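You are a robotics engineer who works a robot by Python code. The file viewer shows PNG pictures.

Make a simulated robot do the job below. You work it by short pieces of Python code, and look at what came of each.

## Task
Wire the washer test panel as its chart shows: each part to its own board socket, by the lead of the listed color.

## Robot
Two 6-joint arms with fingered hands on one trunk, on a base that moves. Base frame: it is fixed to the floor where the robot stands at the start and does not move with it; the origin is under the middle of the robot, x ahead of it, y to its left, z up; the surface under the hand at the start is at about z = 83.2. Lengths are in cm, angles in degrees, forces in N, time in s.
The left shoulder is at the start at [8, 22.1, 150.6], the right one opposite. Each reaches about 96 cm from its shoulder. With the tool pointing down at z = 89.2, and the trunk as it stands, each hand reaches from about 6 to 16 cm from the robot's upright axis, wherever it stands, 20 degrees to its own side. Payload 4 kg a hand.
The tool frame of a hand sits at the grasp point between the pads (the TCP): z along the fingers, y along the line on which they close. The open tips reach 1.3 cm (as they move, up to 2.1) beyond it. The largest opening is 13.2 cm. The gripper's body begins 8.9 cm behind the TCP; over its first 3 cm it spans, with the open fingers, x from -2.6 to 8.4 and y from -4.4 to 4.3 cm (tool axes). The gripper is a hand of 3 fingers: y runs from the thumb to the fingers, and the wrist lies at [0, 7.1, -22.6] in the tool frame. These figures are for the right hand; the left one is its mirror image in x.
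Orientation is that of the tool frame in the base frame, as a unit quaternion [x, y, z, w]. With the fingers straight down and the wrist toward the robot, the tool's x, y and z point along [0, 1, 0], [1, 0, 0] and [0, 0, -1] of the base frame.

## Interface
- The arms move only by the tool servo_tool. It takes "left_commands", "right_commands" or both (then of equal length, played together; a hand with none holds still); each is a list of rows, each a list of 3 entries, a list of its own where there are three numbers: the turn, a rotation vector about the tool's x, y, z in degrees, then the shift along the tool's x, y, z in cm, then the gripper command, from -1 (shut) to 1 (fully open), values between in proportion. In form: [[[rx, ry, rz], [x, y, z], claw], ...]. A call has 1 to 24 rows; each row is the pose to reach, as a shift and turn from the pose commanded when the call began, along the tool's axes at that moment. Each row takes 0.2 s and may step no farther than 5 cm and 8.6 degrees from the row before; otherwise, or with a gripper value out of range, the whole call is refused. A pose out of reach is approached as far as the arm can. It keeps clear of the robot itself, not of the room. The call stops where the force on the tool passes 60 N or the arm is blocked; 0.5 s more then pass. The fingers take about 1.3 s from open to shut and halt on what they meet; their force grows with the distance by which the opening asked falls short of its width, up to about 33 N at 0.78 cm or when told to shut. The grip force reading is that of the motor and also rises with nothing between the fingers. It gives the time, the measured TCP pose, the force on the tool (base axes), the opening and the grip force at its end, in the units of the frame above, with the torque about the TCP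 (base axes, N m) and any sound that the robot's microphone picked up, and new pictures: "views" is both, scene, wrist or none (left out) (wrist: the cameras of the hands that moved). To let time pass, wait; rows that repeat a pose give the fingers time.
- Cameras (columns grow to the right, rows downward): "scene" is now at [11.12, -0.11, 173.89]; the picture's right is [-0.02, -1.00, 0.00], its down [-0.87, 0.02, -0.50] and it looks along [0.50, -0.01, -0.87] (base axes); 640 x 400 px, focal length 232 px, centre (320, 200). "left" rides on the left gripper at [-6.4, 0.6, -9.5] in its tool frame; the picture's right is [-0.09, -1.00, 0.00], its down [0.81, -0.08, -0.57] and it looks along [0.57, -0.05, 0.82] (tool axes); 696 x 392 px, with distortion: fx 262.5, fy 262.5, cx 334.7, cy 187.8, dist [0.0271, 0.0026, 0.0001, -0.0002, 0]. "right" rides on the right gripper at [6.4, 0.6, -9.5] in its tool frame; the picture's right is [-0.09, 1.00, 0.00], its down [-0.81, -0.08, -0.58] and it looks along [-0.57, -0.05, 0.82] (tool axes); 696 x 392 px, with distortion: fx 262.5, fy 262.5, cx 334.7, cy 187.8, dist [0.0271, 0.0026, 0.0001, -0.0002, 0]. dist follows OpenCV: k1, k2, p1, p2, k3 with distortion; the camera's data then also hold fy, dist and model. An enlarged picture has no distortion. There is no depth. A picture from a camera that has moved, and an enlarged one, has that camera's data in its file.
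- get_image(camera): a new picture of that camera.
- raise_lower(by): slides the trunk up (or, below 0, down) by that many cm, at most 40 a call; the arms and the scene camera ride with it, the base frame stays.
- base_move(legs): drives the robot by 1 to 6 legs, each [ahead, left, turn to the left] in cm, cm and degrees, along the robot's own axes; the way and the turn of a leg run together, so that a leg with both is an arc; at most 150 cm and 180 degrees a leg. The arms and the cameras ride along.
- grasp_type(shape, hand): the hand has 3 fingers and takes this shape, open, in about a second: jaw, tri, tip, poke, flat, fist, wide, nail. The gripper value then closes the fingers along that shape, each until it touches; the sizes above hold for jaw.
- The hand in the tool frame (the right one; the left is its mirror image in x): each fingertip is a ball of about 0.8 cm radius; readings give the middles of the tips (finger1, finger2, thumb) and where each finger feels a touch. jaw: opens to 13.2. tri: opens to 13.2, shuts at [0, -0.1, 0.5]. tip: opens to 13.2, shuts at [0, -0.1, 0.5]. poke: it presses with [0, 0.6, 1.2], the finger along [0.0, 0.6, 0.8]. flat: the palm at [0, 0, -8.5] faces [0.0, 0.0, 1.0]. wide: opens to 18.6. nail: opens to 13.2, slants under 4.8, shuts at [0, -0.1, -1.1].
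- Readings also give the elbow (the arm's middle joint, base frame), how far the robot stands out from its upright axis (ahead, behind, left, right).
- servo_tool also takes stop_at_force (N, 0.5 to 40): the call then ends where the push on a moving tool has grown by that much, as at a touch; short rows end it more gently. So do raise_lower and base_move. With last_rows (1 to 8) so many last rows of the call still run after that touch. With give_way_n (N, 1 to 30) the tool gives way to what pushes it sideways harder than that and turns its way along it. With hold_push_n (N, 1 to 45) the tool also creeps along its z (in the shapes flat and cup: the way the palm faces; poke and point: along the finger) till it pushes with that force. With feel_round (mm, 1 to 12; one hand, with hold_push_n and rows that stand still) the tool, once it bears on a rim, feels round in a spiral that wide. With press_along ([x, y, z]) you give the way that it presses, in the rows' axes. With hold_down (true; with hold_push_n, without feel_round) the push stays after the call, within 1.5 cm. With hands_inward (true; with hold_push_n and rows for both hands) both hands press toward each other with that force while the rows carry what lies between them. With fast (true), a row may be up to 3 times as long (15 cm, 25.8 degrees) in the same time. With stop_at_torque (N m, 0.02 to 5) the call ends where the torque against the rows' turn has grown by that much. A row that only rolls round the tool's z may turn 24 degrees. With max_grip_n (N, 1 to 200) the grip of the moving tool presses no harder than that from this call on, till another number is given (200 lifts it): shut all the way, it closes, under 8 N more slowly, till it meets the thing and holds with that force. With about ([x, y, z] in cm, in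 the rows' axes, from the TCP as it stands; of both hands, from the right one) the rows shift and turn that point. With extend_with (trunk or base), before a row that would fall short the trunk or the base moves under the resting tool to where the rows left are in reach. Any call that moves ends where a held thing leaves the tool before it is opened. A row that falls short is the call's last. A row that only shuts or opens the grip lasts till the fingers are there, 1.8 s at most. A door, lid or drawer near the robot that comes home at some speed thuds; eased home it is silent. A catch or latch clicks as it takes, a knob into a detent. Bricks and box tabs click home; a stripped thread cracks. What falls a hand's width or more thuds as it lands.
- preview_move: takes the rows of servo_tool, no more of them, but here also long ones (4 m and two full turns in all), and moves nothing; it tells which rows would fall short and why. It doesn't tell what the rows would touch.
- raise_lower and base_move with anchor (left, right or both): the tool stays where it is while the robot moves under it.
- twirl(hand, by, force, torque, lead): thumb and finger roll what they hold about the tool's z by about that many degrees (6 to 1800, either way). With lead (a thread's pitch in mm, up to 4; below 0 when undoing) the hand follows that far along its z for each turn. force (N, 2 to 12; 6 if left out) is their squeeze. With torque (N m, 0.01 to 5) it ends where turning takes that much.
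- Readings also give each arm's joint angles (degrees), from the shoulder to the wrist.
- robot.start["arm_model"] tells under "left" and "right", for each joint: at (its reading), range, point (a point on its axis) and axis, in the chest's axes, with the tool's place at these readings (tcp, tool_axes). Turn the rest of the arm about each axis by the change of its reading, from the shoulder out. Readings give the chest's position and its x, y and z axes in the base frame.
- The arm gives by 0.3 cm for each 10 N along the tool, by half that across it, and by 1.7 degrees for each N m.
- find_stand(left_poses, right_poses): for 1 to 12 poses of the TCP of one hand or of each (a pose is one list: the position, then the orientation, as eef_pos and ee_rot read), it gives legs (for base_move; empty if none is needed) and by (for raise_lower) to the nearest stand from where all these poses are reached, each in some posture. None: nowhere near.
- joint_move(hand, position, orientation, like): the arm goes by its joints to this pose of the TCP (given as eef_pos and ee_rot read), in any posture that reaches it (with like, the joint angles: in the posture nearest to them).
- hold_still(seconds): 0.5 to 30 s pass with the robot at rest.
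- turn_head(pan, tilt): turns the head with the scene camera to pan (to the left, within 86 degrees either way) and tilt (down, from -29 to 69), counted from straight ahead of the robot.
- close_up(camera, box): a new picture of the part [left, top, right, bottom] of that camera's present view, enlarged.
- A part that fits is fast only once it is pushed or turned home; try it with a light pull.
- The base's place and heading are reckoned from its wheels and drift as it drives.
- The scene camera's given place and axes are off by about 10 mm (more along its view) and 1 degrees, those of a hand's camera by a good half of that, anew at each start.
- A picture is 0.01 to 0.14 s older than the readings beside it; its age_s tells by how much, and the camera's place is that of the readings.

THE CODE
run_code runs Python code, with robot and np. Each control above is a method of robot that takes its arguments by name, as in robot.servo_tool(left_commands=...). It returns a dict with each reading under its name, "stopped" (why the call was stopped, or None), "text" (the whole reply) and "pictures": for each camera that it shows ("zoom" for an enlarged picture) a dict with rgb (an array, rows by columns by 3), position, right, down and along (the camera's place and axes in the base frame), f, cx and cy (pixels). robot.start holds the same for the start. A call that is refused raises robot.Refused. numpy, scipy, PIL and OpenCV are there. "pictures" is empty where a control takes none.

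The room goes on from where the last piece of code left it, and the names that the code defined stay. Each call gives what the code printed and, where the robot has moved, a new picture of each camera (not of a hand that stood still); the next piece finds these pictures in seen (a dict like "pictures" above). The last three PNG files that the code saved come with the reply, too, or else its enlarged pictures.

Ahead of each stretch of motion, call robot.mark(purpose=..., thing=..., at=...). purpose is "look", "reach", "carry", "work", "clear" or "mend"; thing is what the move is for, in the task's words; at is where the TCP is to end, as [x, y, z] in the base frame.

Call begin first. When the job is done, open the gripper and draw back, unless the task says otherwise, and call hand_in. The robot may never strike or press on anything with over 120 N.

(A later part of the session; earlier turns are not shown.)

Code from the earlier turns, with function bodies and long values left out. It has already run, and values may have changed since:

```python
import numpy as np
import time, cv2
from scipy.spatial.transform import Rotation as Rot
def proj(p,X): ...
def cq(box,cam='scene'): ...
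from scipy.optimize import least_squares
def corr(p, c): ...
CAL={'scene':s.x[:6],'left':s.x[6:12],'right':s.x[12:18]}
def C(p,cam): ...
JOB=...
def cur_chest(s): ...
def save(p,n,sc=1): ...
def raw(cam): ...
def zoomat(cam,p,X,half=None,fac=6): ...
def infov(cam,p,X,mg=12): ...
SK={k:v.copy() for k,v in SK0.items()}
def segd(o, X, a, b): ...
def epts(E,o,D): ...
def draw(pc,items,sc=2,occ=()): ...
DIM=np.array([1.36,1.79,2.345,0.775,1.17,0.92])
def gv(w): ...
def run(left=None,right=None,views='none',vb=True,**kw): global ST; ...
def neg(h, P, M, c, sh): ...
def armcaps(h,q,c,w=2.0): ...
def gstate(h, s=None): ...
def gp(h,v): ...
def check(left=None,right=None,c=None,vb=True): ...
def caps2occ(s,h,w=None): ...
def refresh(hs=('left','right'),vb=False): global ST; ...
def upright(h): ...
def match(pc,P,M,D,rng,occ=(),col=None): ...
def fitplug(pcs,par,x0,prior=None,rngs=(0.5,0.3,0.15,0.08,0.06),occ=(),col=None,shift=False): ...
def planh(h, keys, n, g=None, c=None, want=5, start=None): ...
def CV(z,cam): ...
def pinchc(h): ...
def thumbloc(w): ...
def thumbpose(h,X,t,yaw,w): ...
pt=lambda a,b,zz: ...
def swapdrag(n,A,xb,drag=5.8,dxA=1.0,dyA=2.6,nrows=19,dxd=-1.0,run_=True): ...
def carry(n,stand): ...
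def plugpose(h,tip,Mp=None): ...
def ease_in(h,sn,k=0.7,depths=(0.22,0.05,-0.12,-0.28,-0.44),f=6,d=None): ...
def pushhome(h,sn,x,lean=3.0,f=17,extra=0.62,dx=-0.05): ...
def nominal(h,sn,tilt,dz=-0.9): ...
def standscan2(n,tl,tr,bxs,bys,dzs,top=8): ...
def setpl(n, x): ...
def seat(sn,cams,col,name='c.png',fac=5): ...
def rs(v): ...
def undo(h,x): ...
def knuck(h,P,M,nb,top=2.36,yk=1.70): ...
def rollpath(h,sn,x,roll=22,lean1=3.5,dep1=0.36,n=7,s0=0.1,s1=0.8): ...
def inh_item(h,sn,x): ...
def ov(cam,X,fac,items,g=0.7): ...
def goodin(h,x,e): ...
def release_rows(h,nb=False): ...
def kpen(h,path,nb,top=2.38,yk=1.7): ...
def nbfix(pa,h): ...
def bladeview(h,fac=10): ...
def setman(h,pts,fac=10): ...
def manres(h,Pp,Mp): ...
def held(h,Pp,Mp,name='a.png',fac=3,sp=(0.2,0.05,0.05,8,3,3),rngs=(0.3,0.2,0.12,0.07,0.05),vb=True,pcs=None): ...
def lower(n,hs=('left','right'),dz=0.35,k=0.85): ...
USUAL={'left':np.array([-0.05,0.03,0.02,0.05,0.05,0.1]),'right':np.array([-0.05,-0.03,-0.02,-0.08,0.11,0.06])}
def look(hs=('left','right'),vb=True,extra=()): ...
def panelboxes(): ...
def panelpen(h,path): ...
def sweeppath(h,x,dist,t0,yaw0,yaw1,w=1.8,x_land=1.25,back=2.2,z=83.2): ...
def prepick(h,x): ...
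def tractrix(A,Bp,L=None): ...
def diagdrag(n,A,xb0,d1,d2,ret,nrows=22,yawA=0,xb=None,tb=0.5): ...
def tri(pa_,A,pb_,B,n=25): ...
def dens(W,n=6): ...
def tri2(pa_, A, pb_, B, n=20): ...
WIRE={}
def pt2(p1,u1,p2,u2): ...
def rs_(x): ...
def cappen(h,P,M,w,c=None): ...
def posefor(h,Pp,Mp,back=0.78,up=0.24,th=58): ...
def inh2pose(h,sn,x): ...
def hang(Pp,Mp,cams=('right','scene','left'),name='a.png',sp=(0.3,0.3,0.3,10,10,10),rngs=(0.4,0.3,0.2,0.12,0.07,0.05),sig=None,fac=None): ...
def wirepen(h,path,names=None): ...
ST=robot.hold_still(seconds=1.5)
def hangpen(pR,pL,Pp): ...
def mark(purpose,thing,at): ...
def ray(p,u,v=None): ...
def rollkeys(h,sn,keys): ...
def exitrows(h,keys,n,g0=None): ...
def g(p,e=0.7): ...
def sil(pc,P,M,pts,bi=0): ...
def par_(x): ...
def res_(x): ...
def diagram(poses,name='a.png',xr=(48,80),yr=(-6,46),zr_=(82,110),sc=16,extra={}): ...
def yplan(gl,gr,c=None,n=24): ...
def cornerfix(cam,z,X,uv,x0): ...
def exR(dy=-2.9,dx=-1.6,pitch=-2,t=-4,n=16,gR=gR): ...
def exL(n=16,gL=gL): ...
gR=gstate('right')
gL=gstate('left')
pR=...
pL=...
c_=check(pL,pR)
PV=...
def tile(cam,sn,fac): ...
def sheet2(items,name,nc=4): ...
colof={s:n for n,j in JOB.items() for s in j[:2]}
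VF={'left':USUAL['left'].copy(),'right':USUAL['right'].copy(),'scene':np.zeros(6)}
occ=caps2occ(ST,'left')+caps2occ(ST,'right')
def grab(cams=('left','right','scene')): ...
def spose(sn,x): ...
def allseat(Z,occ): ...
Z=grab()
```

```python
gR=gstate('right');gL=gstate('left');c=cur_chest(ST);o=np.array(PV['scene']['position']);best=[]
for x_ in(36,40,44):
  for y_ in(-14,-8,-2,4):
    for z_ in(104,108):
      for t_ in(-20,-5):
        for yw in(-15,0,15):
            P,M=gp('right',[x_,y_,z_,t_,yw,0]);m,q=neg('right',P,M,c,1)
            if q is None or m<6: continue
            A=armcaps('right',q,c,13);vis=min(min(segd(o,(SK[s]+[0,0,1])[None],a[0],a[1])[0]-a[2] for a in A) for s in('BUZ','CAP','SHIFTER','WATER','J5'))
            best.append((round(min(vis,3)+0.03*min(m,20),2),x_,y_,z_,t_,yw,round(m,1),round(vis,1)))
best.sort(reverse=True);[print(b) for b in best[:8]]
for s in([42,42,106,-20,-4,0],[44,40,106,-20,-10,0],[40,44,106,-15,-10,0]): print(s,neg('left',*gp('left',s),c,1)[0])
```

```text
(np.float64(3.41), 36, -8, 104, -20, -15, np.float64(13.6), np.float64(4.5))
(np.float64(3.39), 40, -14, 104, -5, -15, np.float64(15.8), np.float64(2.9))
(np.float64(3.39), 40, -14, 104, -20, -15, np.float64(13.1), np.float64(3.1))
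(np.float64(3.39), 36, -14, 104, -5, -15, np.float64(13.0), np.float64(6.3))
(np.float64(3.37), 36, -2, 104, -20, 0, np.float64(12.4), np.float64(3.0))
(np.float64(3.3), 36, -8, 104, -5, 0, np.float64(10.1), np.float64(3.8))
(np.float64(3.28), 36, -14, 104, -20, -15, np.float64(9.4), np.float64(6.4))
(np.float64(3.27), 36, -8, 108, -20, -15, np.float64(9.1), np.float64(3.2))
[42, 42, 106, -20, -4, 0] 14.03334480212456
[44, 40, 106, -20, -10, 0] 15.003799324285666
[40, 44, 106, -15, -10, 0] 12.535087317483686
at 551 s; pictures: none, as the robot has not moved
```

```python
n=16
def og(w0): return lambda u: gv(w0)+(1-gv(w0))*float(np.clip((u-0.2)/0.7,0,1))
pR=planh('right',[(0.2,np.r_[60,6.3,103.8,-8,-1,-1.5]),(1,[37,-8,104,-18,-15,0])],n,g=og(1.28))
pL=planh('left',[(0.2,np.r_[62.5,30.8,103.6,-25,-6,2]),(1,[40,41,105,-20,-8,0])],n,g=og(1.4))
c_=check(pL,pR);WIRE['yellow']=np.array([[61.2,26.1,88],[61.5,25.5,93],[62.3,23,97.5],[63.5,19,99.5],[65,14.5,98],[66,12,94],[66.3,11.1,88]]);nm=list(WIRE)+['white','brown']
wr=max(wirepen('right',pR,nm));wl=max(wirepen('left',pL,nm));print(c_,wr,wl,[round(p[2],2) for p in pR])
if c_[0]>3 and c_[1]>3 and c_[2] and wr[0]<-1.5 and wl[0]<-1.5:
    mark('clear','yellow lead',pR[-1][0]);r=run(pL,pR)
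    PV=refresh();PV['scene']=raw('scene')
    zs=zoomat('scene',PV['scene'],[68,8,90],fac=3.3);save(zs['rgb'],'a.png',2.2)
```

```text
margins {'left': (8.6, 2, [-3.0, 21.0, 0.0, 89.0, 39.0, -77.0, 163.0]), 'right': (10.8, 5, [7.0, 8.0, 0.0, 113.0, 26.0, -86.0, 161.0])} 
 arms (18.6, 't3', 't3', 0) low {'left': (100.2, 'u1', 0), 'right': (100.9, 'u1', 0)} step [2.4 1.5]
(8.6, 18.6, np.True_) (-5.9, 't2', 'purple') (-6.1, 'l1', 'black') [-0.81, -0.81, -0.81, -0.68, -0.52, -0.35, -0.19, -0.03, 0.13, 0.29, 0.45, 0.61, 0.77, 0.94, 1.0, 1.0]
t 554.3 stopped None
  left [ 40.41  41.63 105.43] F [-0.3, 0.6, 0.2] T [0.01, 0.02, -0.01] w 13.15 gf 0.1 q [14.1, -10.6, 0.0, 133.2, 44.7, -96.4, 155.0]
  right [ 37.38  -8.9  104.09] F [-0.6, -0.4, -0.1] T [0.0, -0.04, 0.03] w 13.17 gf 0.1 q [45.8, -12.6, 0.0, 133.0, 46.4, -99.1, 147.3]
  > left joints allow a turn about the tool's z of: [40.0, -20.0]
  > right joints allow a turn about the tool's z of: [20.0, -30.0]
  err left [0.04 0.02 0.24] [-0.42  0.35 -0.15]
  err right [ 0.27 -0.2  -0.12] [ 0.38 -0.55  0.09]
at 554 s; pictures: scene, right, left, a.png
```

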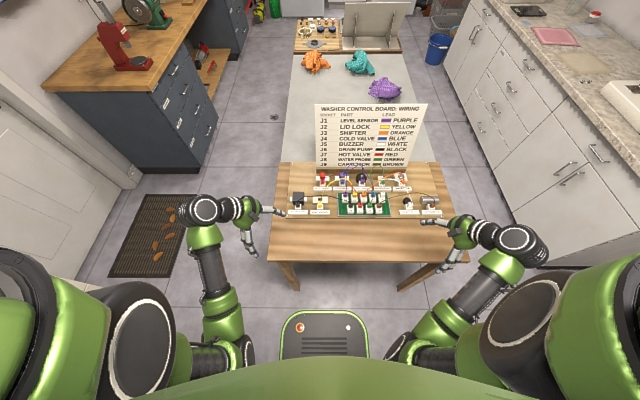

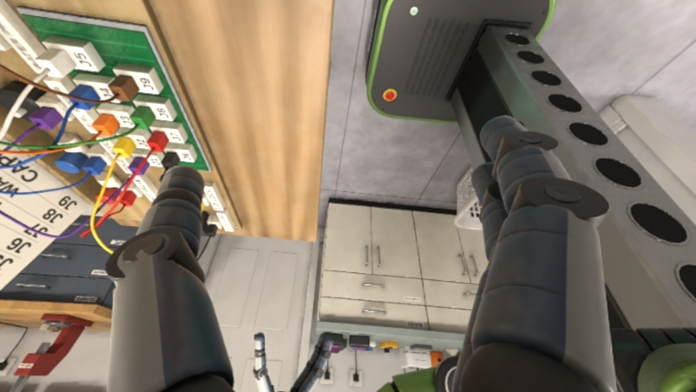

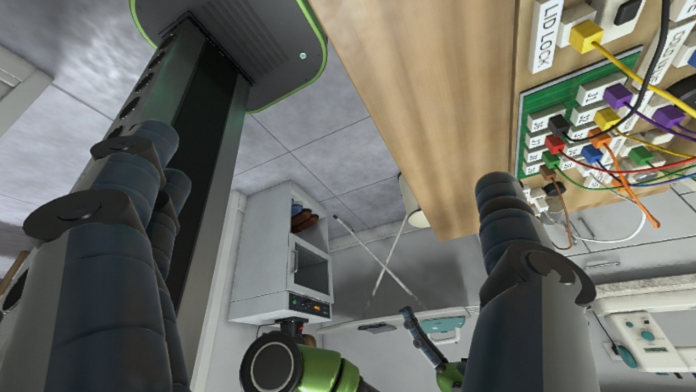

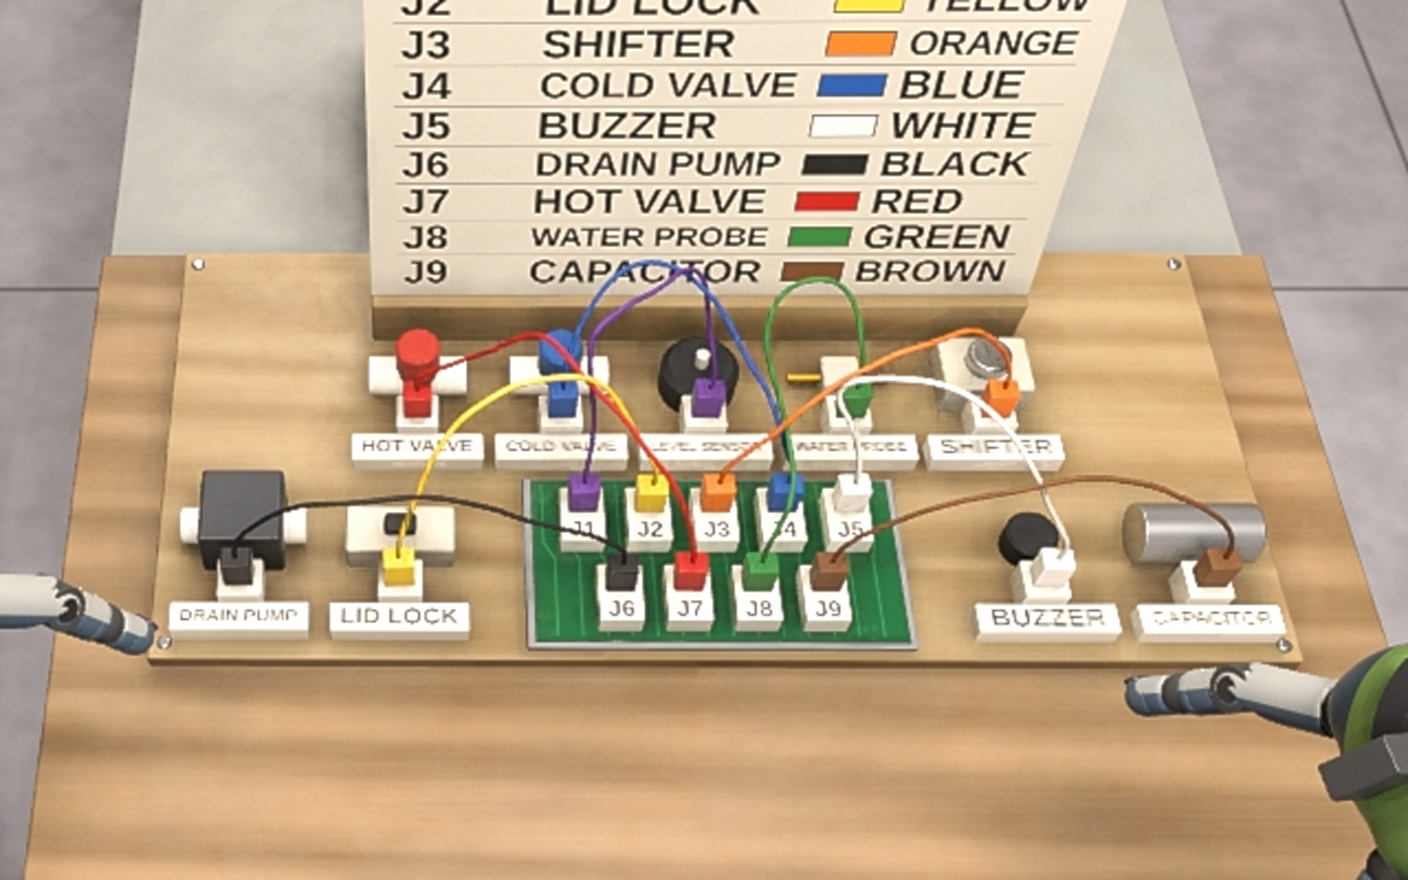

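```python
VF={'left':USUAL['left'].copy(),'right':USUAL['right'].copy(),'scene':np.zeros(6)}
occ=caps2occ(ST,'left')+caps2occ(ST,'right');Z=grab();allseat(Z,occ)
T=[]
for sn in('WATER','SHIFTER','BUZ','CAP','J5','J4'):
    z_=zoomat('scene',PV['scene'],SK[sn]+[0,0,1],fac=24);T.append(draw(CV(z_,'scene'),[spose(sn,np.array([0.9,0,0,0,0,0]))],1,())[:,120:520])
save(np.concatenate([np.concatenate(T[:3],1),np.concatenate(T[3:],1)],0),'a.png')
save(cq([265,98,475,229],'scene')['rgb'],'b.png',2)
sheet2([('right','J5'),('right','J4'),('right','J7'),('left','WATER'),('left','SHIFTER'),('left','BUZ'),('left','CAP'),('left','J5')],'c.png')
```

```text
left [ 0.08 -0.    0.1  -0.    0.02 -0.08]
right [ 0.07 -0.01 -0.14 -0.21  0.08  0.25]
scene [ 0.05 -0.09 -0.04  0.09  0.01 -0.04]
J1 ['scene'] [ 0.91 -0.29  0.38  1.48  0.   -0.01] (142, 0.77, 0.0074)
J2 ['scene'] [ 0.91  0.59 -1.59 -2.1   0.   -0.01] (152, 0.79, 0.0063)
J3 ['scene'] [ 0.93  0.01  0.75  0.35  0.   -0.01] (157, 0.82, 0.007)
J4 ['right', 'scene'] [ 0.9  -0.04  0.01 -1.09  0.03 -0.01] (213, 0.77, 0.0067)
J5 ['right', 'scene'] [ 0.91  0.11  1.03  0.9  -0.06 -0.  ] (305, 0.64, 0.0118)
J6 ['scene'] [ 0.84 -0.83 -2.84 -1.29  0.01  0.01] (161, 0.78, 0.0068)
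J7 ['right', 'scene'] [ 0.91 -2.17  0.5  -3.63 -0.   -0.03] (317, 0.68, 0.0123)
J8 ['right', 'scene'] [ 0.95 -0.33  0.95 -0.61  0.   -0.01] (313, 0.62, 0.0152)
J9 ['right', 'scene'] [ 0.9   0.24  1.52 -0.81 -0.02 -0.  ] (312, 0.64, 0.0142)
HOT ['scene'] [ 0.91  0.26 -2.21  1.98  0.    0.01] (167, 0.68, 0.0058)
COLD ['scene'] [ 0.88 -0.54 -1.01  0.83  0.   -0.02] (147, 0.62, 0.011)
LEVEL ['scene'] [ 0.93  0.48  0.81 -1.98  0.01  0.01] (142, 0.66, 0.01)
WATER ['scene'] [ 0.93  0.17  1.34 -1.29  0.    0.01] (90, 0.79, 0.007)
SHIFTER ['scene'] [ 0.91 -0.63  0.25 -1.24  0.   -0.01] (144, 0.76, 0.0101)
LID ['left', 'scene'] [ 0.88 -0.56  0.29  1.46 -0.01 -0.  ] (328, 0.86, 0.0058)
DRAIN ['scene'] [ 0.92  0.74  0.04  1.37 -0.    0.03] (151, 0.85, 0.0063)
BUZ ['scene'] [ 1.    0.36  1.49 -2.6  -0.02 -0.02] (168, 0.76, 0.008)
CAP ['scene'] [ 0.94  0.44  0.76  1.2   0.   -0.  ] (174, 0.64, 0.0152)
at 554 s; pictures: a.png, b.png, c.png
```

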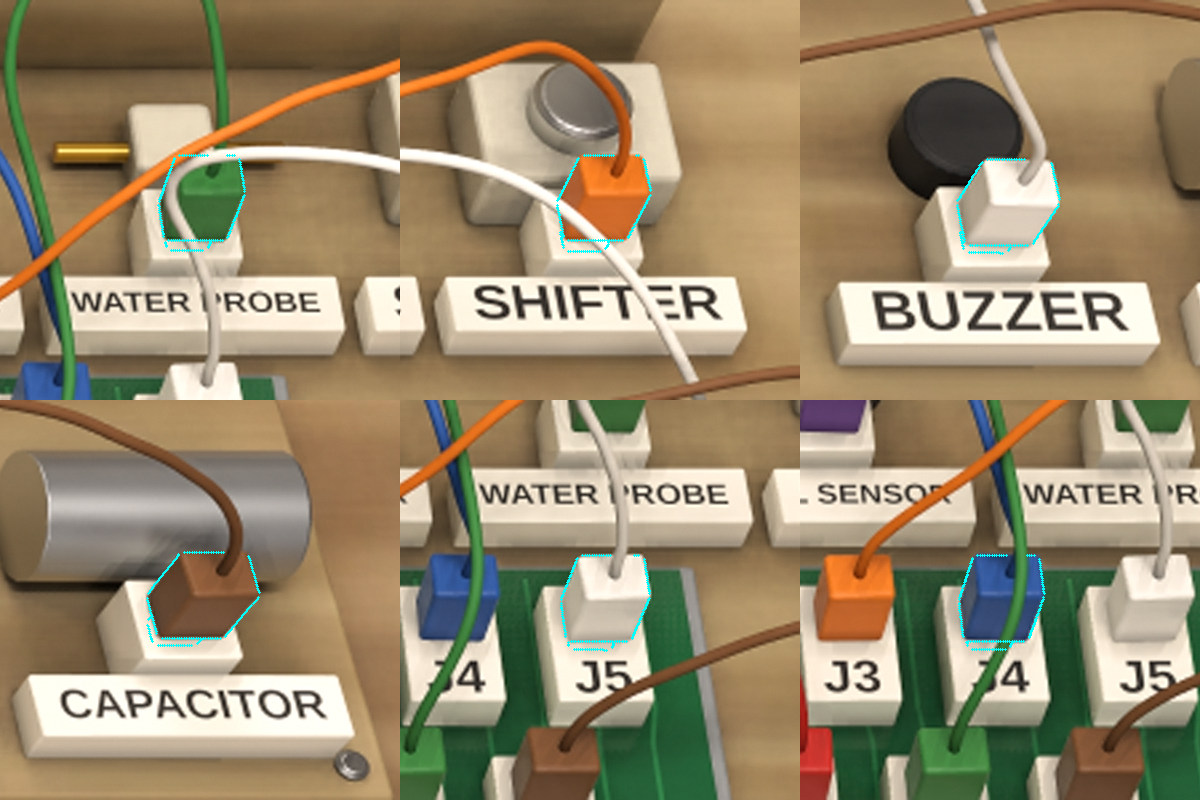

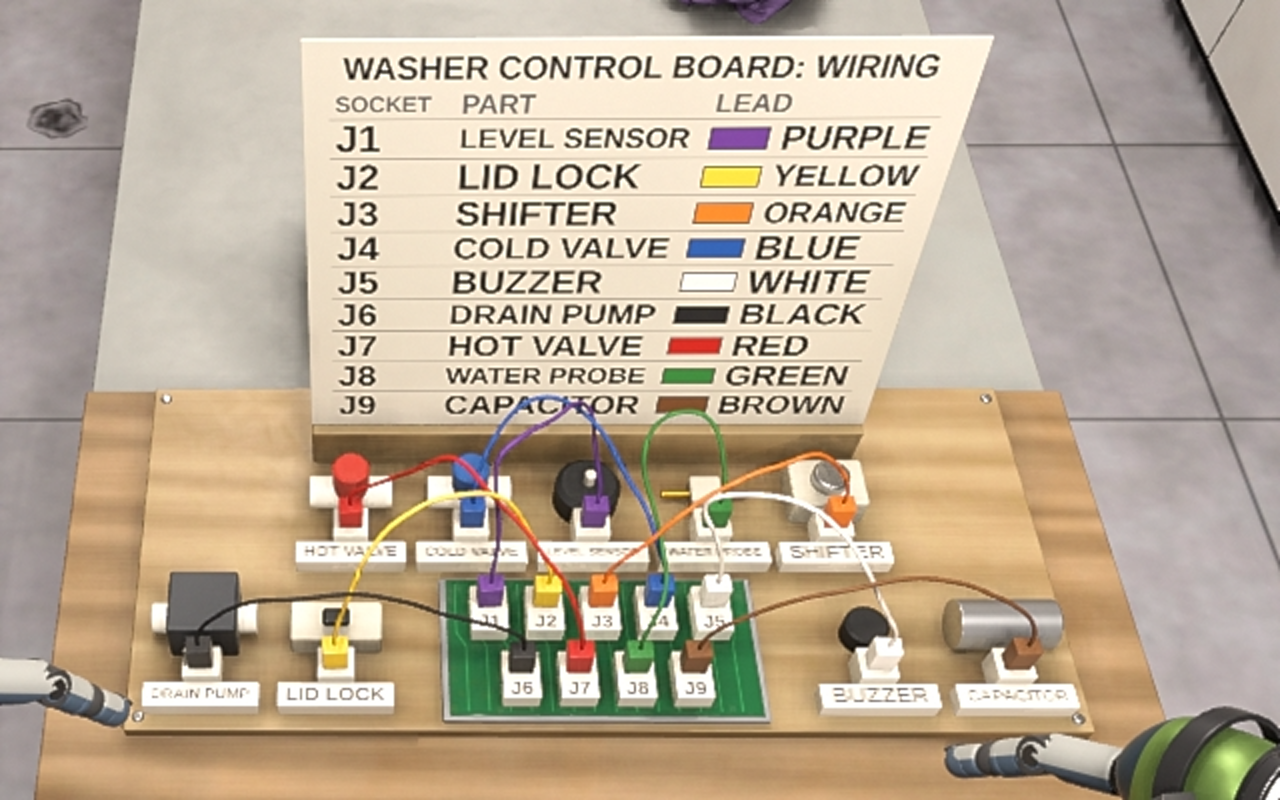

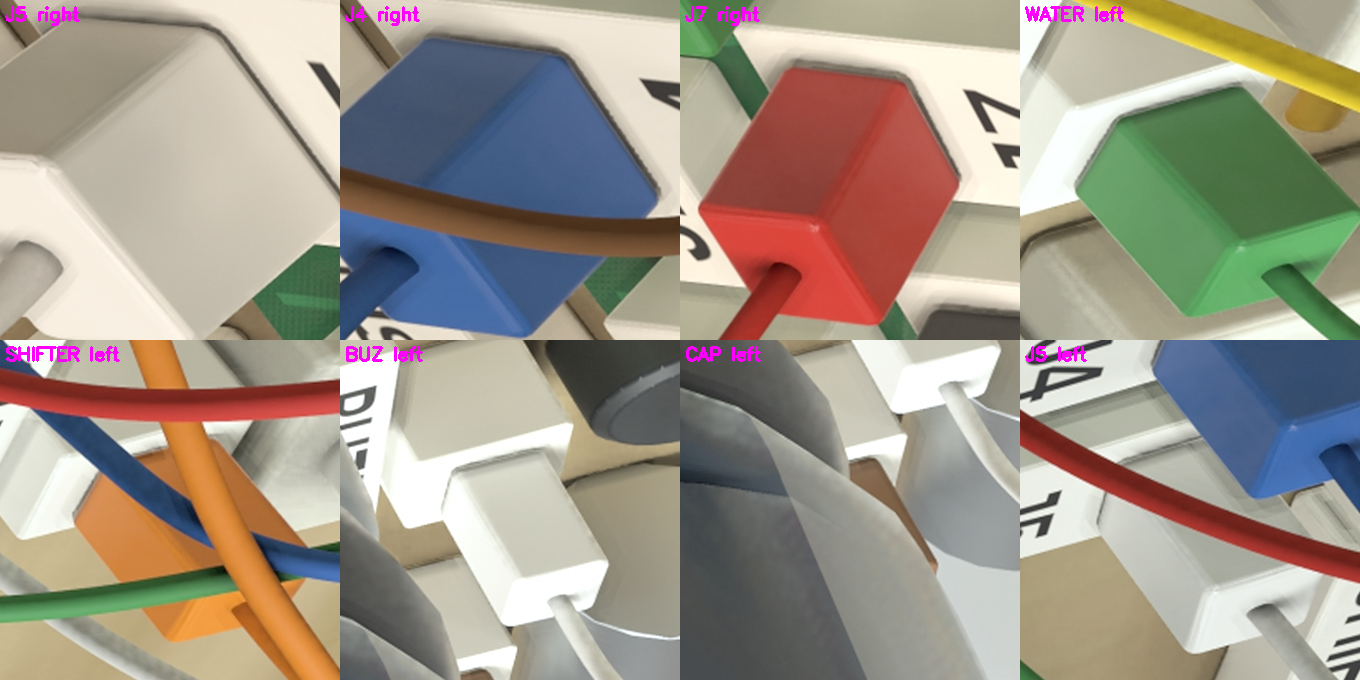

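Request:
hand_in()

```text
Handed in.
```

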